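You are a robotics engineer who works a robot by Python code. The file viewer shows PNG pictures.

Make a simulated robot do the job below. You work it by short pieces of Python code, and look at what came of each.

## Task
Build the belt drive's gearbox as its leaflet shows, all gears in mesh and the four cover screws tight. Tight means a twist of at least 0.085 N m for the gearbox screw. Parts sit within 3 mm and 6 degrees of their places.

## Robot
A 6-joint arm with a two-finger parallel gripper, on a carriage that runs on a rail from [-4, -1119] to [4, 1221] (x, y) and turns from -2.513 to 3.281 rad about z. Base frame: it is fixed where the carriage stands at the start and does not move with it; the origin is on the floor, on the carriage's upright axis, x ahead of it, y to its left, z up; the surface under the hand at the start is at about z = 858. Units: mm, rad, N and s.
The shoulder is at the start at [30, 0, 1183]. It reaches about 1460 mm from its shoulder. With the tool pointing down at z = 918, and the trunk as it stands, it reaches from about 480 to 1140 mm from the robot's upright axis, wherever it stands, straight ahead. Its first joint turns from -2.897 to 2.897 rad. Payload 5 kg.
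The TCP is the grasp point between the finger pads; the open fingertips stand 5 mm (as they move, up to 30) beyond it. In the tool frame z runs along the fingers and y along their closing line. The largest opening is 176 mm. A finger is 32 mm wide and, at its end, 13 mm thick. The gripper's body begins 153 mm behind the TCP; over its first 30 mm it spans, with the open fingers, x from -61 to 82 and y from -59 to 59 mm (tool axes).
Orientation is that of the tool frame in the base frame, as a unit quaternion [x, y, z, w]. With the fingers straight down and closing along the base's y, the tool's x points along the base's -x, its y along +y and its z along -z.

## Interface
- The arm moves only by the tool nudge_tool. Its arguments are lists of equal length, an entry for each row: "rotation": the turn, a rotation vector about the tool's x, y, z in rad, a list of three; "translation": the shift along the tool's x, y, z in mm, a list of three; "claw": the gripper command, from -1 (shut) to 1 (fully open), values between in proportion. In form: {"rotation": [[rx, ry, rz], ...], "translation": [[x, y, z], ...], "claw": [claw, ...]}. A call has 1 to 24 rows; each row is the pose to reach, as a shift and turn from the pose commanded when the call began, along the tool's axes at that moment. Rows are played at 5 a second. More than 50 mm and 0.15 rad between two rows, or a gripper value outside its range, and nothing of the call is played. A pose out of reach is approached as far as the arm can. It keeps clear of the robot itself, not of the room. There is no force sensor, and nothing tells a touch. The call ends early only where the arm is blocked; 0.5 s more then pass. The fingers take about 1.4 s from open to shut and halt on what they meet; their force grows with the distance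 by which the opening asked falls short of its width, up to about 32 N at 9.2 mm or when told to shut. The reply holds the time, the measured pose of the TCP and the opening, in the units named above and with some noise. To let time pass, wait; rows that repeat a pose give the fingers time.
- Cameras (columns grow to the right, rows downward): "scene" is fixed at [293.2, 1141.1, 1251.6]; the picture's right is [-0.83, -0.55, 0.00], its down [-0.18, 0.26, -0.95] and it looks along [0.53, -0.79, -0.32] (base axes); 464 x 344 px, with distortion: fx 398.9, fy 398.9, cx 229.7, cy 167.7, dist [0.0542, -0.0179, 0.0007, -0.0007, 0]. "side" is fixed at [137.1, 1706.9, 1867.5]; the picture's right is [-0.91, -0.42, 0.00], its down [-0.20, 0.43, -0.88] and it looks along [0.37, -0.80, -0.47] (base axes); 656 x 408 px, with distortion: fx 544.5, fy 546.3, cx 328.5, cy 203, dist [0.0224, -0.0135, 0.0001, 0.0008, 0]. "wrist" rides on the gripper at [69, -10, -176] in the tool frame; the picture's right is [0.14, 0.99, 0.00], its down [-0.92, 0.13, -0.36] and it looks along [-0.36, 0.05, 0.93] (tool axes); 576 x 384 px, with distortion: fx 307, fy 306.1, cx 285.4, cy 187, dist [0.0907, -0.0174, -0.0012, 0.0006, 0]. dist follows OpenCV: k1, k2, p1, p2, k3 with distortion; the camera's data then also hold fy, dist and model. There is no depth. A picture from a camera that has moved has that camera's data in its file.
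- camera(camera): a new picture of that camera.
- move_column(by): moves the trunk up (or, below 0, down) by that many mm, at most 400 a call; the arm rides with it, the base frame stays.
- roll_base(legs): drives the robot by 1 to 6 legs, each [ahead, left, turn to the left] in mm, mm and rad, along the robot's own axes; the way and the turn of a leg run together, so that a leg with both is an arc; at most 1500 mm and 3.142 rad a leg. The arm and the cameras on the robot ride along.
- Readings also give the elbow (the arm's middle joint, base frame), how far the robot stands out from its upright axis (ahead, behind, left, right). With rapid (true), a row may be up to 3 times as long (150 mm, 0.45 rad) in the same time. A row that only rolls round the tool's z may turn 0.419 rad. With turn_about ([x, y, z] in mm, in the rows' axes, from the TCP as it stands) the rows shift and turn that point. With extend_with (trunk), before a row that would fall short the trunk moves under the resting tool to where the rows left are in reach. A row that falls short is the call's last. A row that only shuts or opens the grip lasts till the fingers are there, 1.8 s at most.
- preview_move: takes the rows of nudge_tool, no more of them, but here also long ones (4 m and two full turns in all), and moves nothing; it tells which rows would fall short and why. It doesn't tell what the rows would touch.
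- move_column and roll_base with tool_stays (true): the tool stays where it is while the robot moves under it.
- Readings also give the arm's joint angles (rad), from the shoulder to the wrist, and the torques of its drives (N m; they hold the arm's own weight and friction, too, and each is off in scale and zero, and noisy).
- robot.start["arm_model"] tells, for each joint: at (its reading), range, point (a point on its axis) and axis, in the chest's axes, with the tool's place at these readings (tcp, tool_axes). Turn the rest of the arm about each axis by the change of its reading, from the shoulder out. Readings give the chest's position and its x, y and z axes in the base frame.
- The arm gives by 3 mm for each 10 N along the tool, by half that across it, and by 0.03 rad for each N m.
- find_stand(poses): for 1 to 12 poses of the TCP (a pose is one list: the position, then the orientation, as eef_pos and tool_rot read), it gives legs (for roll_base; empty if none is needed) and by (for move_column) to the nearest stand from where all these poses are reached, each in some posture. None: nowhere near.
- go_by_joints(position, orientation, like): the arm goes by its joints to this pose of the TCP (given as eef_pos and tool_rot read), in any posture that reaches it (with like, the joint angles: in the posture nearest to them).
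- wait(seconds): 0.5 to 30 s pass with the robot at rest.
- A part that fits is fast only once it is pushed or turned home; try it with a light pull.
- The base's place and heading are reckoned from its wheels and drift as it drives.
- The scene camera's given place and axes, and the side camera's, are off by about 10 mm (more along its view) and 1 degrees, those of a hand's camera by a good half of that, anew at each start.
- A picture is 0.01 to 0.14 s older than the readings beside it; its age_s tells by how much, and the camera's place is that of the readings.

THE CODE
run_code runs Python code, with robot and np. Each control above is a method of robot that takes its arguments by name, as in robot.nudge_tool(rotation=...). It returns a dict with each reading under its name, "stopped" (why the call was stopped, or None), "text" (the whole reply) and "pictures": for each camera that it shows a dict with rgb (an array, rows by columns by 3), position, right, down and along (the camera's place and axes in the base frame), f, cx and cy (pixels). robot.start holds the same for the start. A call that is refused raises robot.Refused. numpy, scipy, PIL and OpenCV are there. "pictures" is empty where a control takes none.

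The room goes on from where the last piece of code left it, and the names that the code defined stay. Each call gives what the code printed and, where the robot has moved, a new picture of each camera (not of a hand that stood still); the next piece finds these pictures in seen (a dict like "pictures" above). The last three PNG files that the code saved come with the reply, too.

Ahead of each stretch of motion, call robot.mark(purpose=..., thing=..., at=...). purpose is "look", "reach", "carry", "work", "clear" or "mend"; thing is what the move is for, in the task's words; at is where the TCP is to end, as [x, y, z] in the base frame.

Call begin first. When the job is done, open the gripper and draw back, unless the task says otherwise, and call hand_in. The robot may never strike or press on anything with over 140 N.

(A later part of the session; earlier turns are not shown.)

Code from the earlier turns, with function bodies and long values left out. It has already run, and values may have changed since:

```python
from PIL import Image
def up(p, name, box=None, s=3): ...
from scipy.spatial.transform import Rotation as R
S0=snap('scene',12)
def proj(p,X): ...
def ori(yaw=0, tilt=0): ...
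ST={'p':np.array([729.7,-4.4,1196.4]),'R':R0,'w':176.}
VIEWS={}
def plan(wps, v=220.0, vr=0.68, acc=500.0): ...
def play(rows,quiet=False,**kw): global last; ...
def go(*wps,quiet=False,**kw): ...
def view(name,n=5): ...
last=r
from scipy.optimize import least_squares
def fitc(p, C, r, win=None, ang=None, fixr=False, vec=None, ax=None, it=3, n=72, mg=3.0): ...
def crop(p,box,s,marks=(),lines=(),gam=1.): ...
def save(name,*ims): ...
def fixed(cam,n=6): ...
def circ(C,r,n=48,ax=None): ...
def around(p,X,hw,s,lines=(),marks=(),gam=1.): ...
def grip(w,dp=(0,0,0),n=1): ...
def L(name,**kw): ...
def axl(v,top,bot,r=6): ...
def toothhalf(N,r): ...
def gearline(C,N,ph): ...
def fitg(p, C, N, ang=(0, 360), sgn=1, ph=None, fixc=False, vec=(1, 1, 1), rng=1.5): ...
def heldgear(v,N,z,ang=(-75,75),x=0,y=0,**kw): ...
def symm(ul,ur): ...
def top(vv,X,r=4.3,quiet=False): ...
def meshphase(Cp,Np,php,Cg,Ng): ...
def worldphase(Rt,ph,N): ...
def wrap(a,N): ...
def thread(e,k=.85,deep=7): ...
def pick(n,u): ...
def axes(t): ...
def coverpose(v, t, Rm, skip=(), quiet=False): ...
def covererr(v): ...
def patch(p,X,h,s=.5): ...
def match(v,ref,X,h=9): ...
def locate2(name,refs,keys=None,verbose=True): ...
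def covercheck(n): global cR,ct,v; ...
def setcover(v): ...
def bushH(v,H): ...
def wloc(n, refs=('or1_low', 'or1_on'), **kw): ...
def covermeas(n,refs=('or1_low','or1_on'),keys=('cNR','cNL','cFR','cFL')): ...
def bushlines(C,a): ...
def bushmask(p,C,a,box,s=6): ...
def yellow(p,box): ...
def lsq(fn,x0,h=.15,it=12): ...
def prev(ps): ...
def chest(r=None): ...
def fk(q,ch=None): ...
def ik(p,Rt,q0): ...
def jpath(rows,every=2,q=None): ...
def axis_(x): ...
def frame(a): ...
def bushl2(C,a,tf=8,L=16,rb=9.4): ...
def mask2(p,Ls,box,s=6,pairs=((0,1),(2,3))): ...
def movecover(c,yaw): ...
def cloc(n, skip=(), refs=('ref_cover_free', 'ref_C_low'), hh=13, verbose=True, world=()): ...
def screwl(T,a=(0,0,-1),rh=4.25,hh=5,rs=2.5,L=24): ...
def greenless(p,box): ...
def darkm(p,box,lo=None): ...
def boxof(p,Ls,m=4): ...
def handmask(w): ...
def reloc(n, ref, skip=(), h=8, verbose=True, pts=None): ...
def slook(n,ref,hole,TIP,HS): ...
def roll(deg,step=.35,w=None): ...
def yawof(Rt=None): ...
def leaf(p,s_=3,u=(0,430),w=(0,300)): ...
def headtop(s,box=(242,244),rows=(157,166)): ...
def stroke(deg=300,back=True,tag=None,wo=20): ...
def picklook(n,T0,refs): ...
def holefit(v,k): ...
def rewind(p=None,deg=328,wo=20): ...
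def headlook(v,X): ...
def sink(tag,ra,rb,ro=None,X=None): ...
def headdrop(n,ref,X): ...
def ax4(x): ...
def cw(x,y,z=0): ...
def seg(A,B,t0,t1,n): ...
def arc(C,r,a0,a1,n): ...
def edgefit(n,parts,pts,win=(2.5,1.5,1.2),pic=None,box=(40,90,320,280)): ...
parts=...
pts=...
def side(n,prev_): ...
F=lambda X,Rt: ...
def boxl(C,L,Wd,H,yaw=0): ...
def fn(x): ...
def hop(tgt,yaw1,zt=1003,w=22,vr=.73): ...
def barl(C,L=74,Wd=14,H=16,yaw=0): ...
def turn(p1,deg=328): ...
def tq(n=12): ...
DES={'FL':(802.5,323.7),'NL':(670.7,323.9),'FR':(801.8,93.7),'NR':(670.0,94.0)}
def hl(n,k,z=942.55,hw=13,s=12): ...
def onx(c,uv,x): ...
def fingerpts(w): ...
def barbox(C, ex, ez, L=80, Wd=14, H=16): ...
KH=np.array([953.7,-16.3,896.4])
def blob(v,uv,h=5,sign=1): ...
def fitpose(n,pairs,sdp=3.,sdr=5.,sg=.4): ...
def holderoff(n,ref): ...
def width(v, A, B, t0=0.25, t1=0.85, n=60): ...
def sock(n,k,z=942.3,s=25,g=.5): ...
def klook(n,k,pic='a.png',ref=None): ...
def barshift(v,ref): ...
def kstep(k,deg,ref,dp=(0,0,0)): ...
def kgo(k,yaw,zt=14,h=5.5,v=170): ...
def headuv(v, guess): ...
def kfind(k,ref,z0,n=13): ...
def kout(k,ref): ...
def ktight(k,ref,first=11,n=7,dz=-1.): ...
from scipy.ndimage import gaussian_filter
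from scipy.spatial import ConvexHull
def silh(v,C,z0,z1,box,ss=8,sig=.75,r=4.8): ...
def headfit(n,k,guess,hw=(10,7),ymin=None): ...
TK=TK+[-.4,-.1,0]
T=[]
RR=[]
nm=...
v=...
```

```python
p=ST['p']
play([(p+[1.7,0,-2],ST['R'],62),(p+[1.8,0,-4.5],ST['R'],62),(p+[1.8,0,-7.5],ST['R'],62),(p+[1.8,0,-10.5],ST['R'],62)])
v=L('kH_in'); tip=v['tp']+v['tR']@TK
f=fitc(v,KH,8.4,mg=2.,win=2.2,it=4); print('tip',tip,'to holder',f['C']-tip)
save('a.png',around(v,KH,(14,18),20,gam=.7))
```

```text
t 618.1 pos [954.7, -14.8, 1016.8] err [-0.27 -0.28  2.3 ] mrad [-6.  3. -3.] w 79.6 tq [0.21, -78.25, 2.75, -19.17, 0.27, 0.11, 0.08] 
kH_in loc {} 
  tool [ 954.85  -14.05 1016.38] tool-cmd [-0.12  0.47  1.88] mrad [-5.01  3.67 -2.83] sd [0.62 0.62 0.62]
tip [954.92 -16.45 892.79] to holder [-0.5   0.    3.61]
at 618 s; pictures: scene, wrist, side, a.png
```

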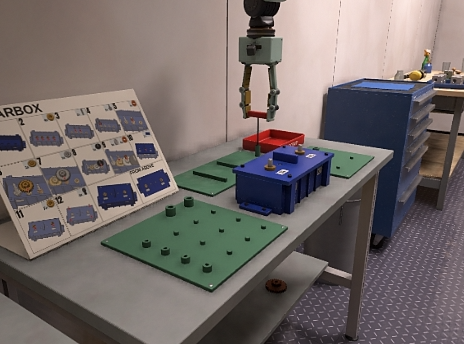

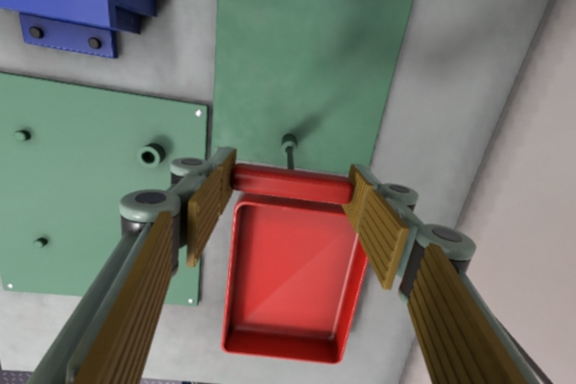

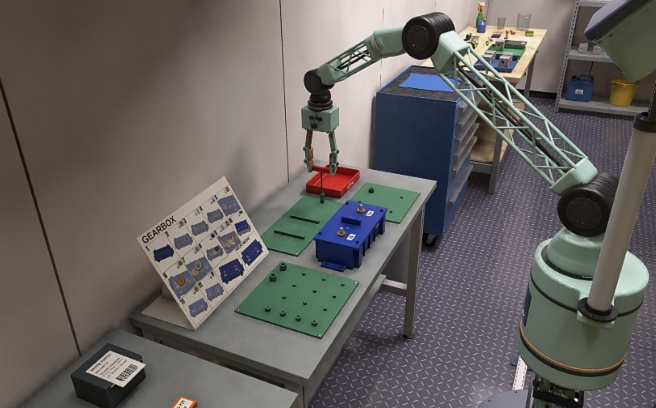

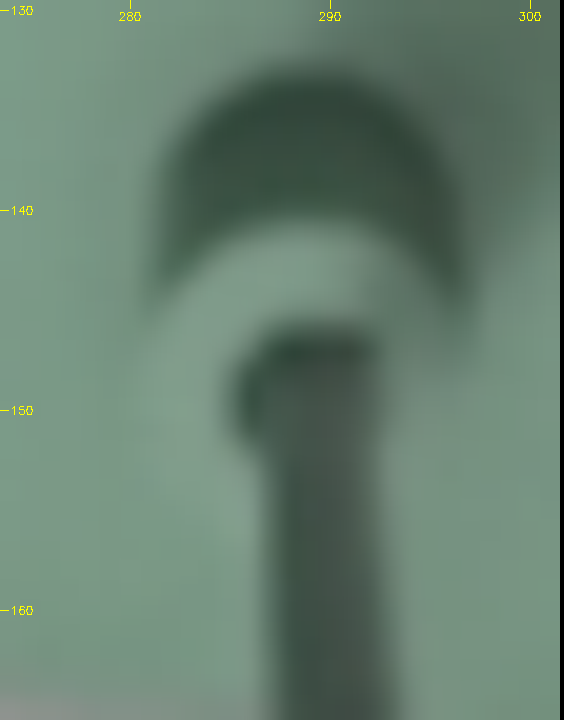

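```python
go(dict(p=ST['p']+[-.9,-.8,-33.5],R=ST['R'],v=55))
robot.mark(purpose="clear",thing="hex key",at=[800,30,1170])
grip(102)
v=view('kH_free'); save('a.png',crop(v,(200,115,385,235),5,gam=.8))
```

```text
t 619.1 pos [955.6, -15.5, 981.8] err [ 1.53 -0.18  0.8 ] mrad [-7. -4. -3.] w 79.6 tq [0.22, -78.16, 2.68, -17.95, 1.39, 0.75, 0.0] 
t 619.9 pos [953.5, -13.3, 982.0] err [-0.57  2.02  1.  ] mrad [-4. -7. -1.] w 102.1 tq [2.33, -78.46, 2.27, -17.96, 0.39, 0.23, -0.07]
at 620 s; pictures: scene, wrist, side, a.png
```

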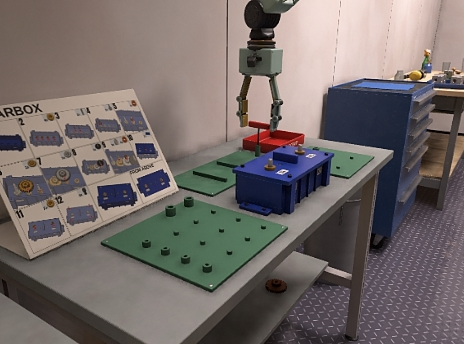

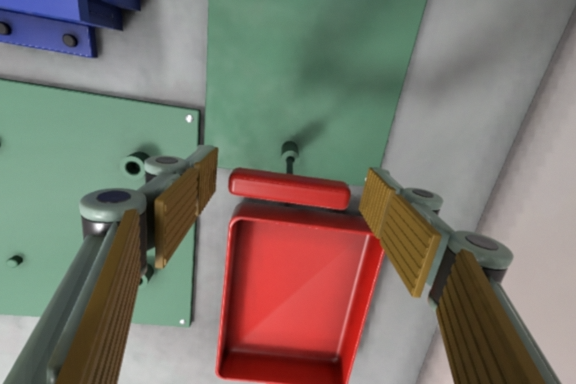

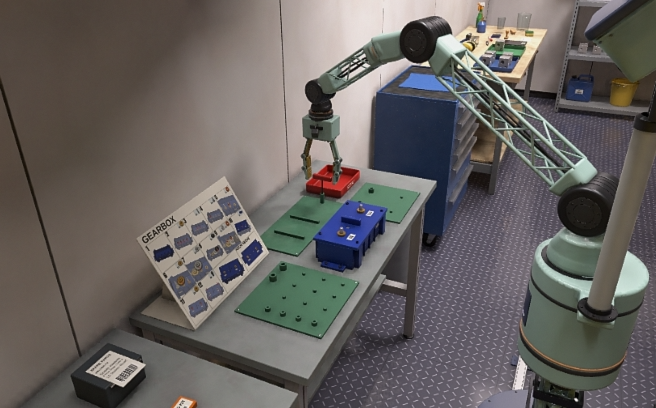

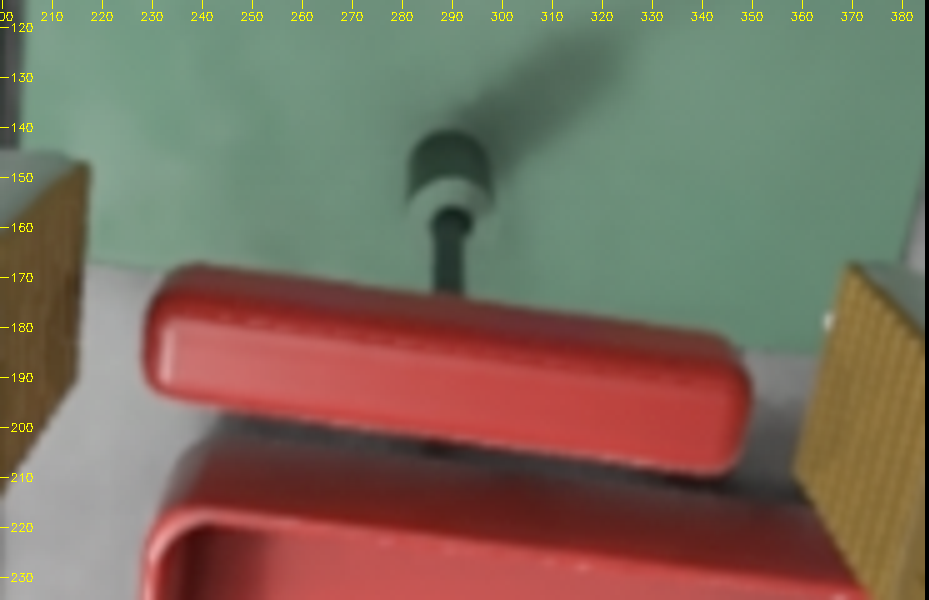

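```python
robot.mark(purpose="clear",thing="hex key and gearbox",at=[745,240,1190])
go(dict(p=ST['p']+[0,0,90],R=ST['R'],w=130,r=40),dict(p=np.array([745,240,1190.]),R=ST['R'],w=176))
v=view('final'); up(v,'a.png',s=2)
s=fixed('scene'); d_=fixed('side'); up(s,'b.png',box=(0,80,400,344),s=3); 
save('c.png',np.array(Image.fromarray(S0['rgb']).resize((696,516),Image.LANCZOS)),np.array(Image.fromarray(s['rgb']).resize((696,516),Image.LANCZOS)))
```

```text
t 622.9 pos [744.1, 239.5, 1188.5] err [-0.9 -0.5 -1.5] mrad [ 0. -3. -3.] w 174.6 tq [1.47, -52.18, 2.17, -16.68, 0.25, 0.1, -0.07]
at 623 s; pictures: scene, wrist, side, a.png, b.png, c.png
```

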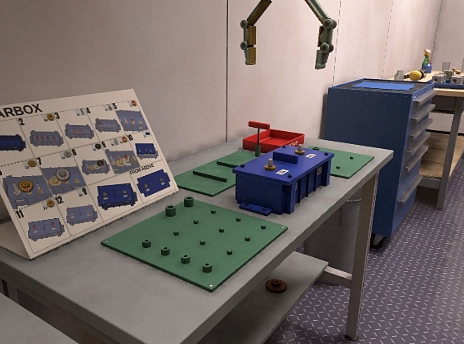

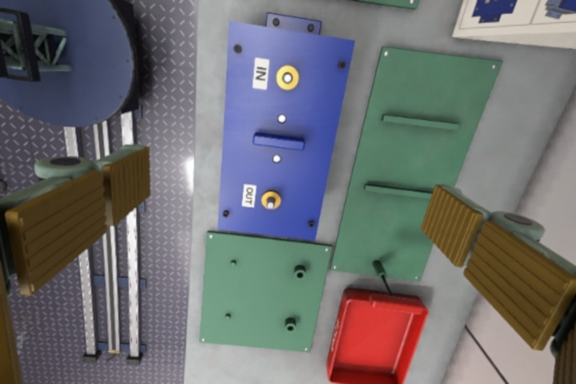

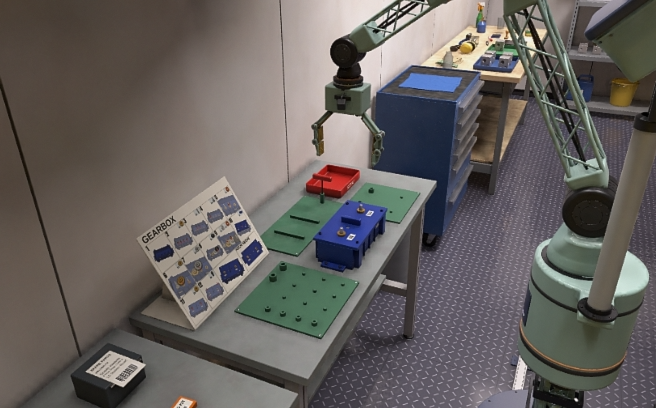

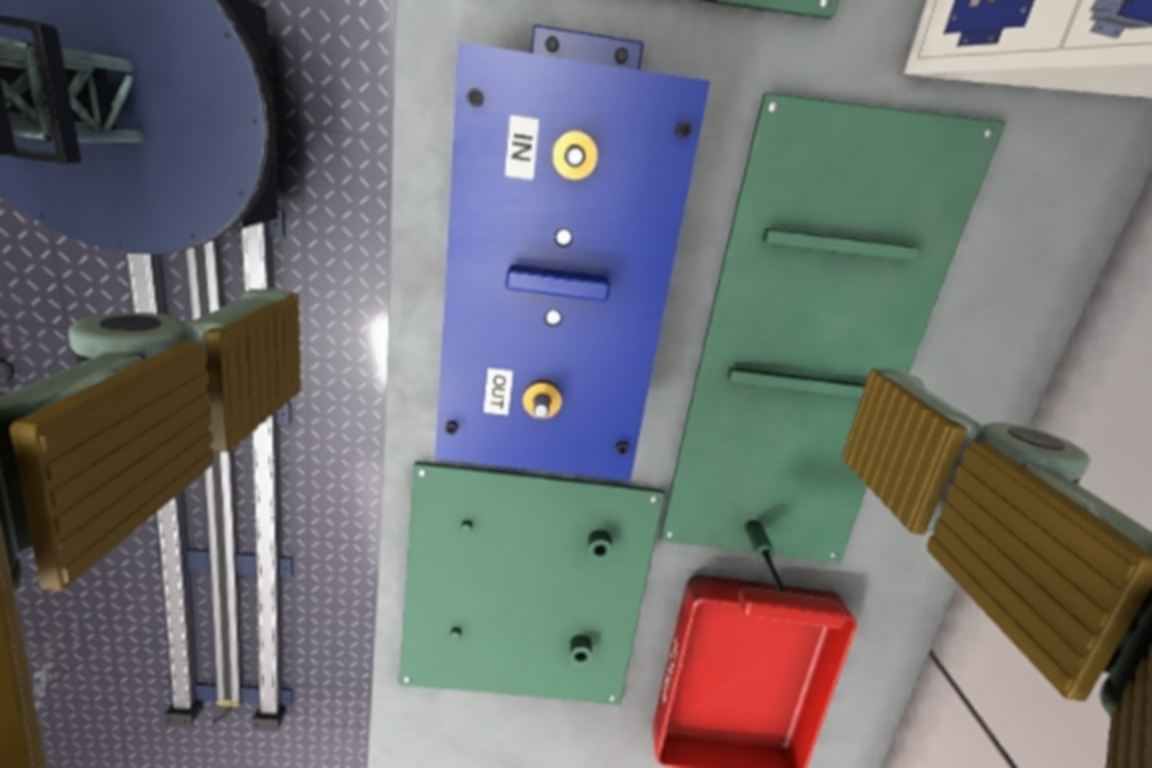

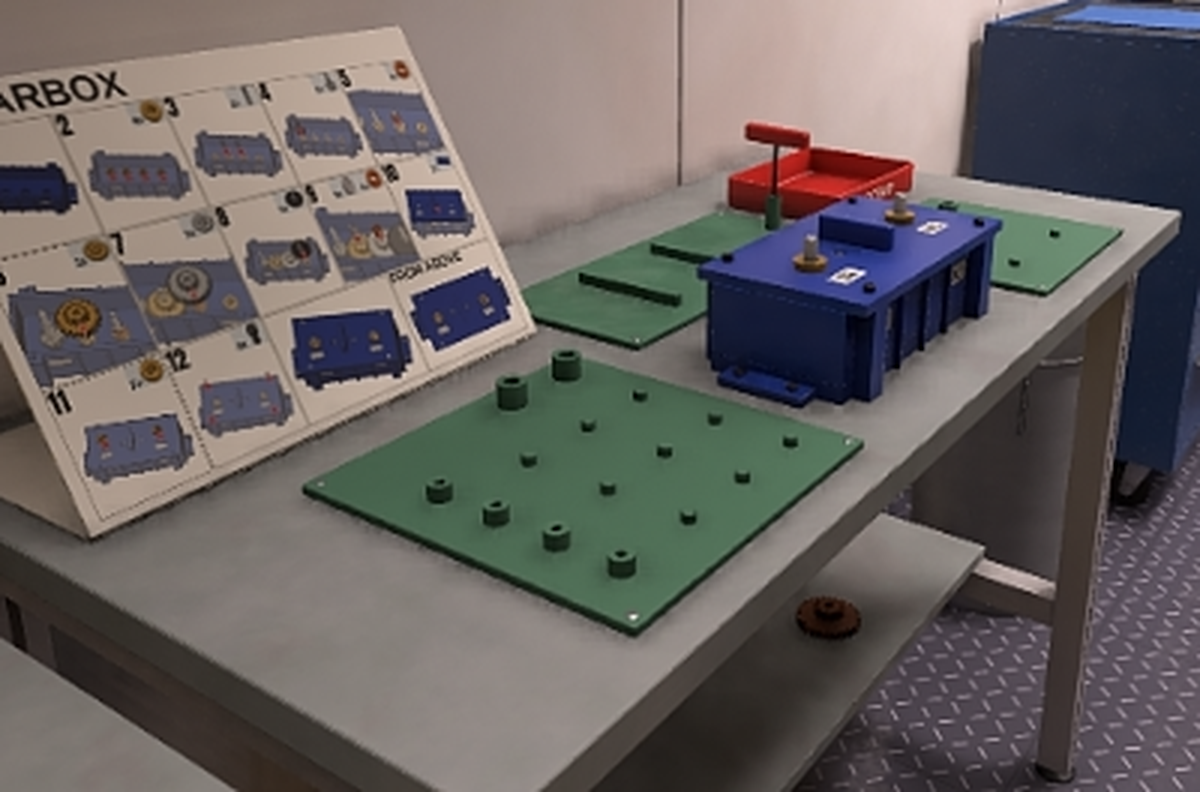

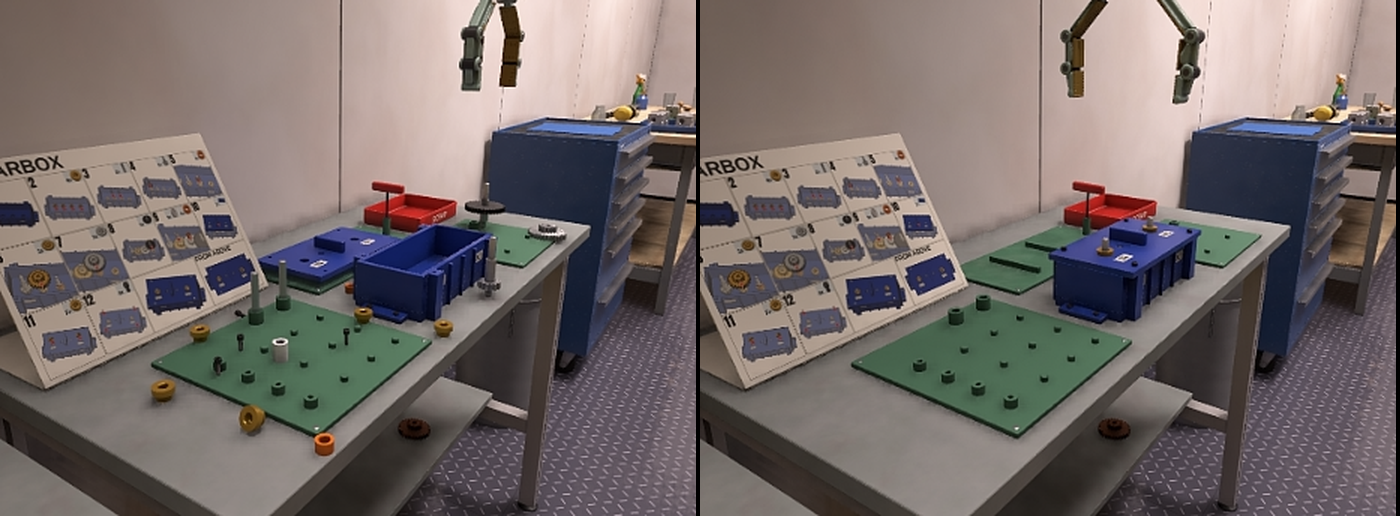

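Request:
hand_in()

```text
Handed in.
```

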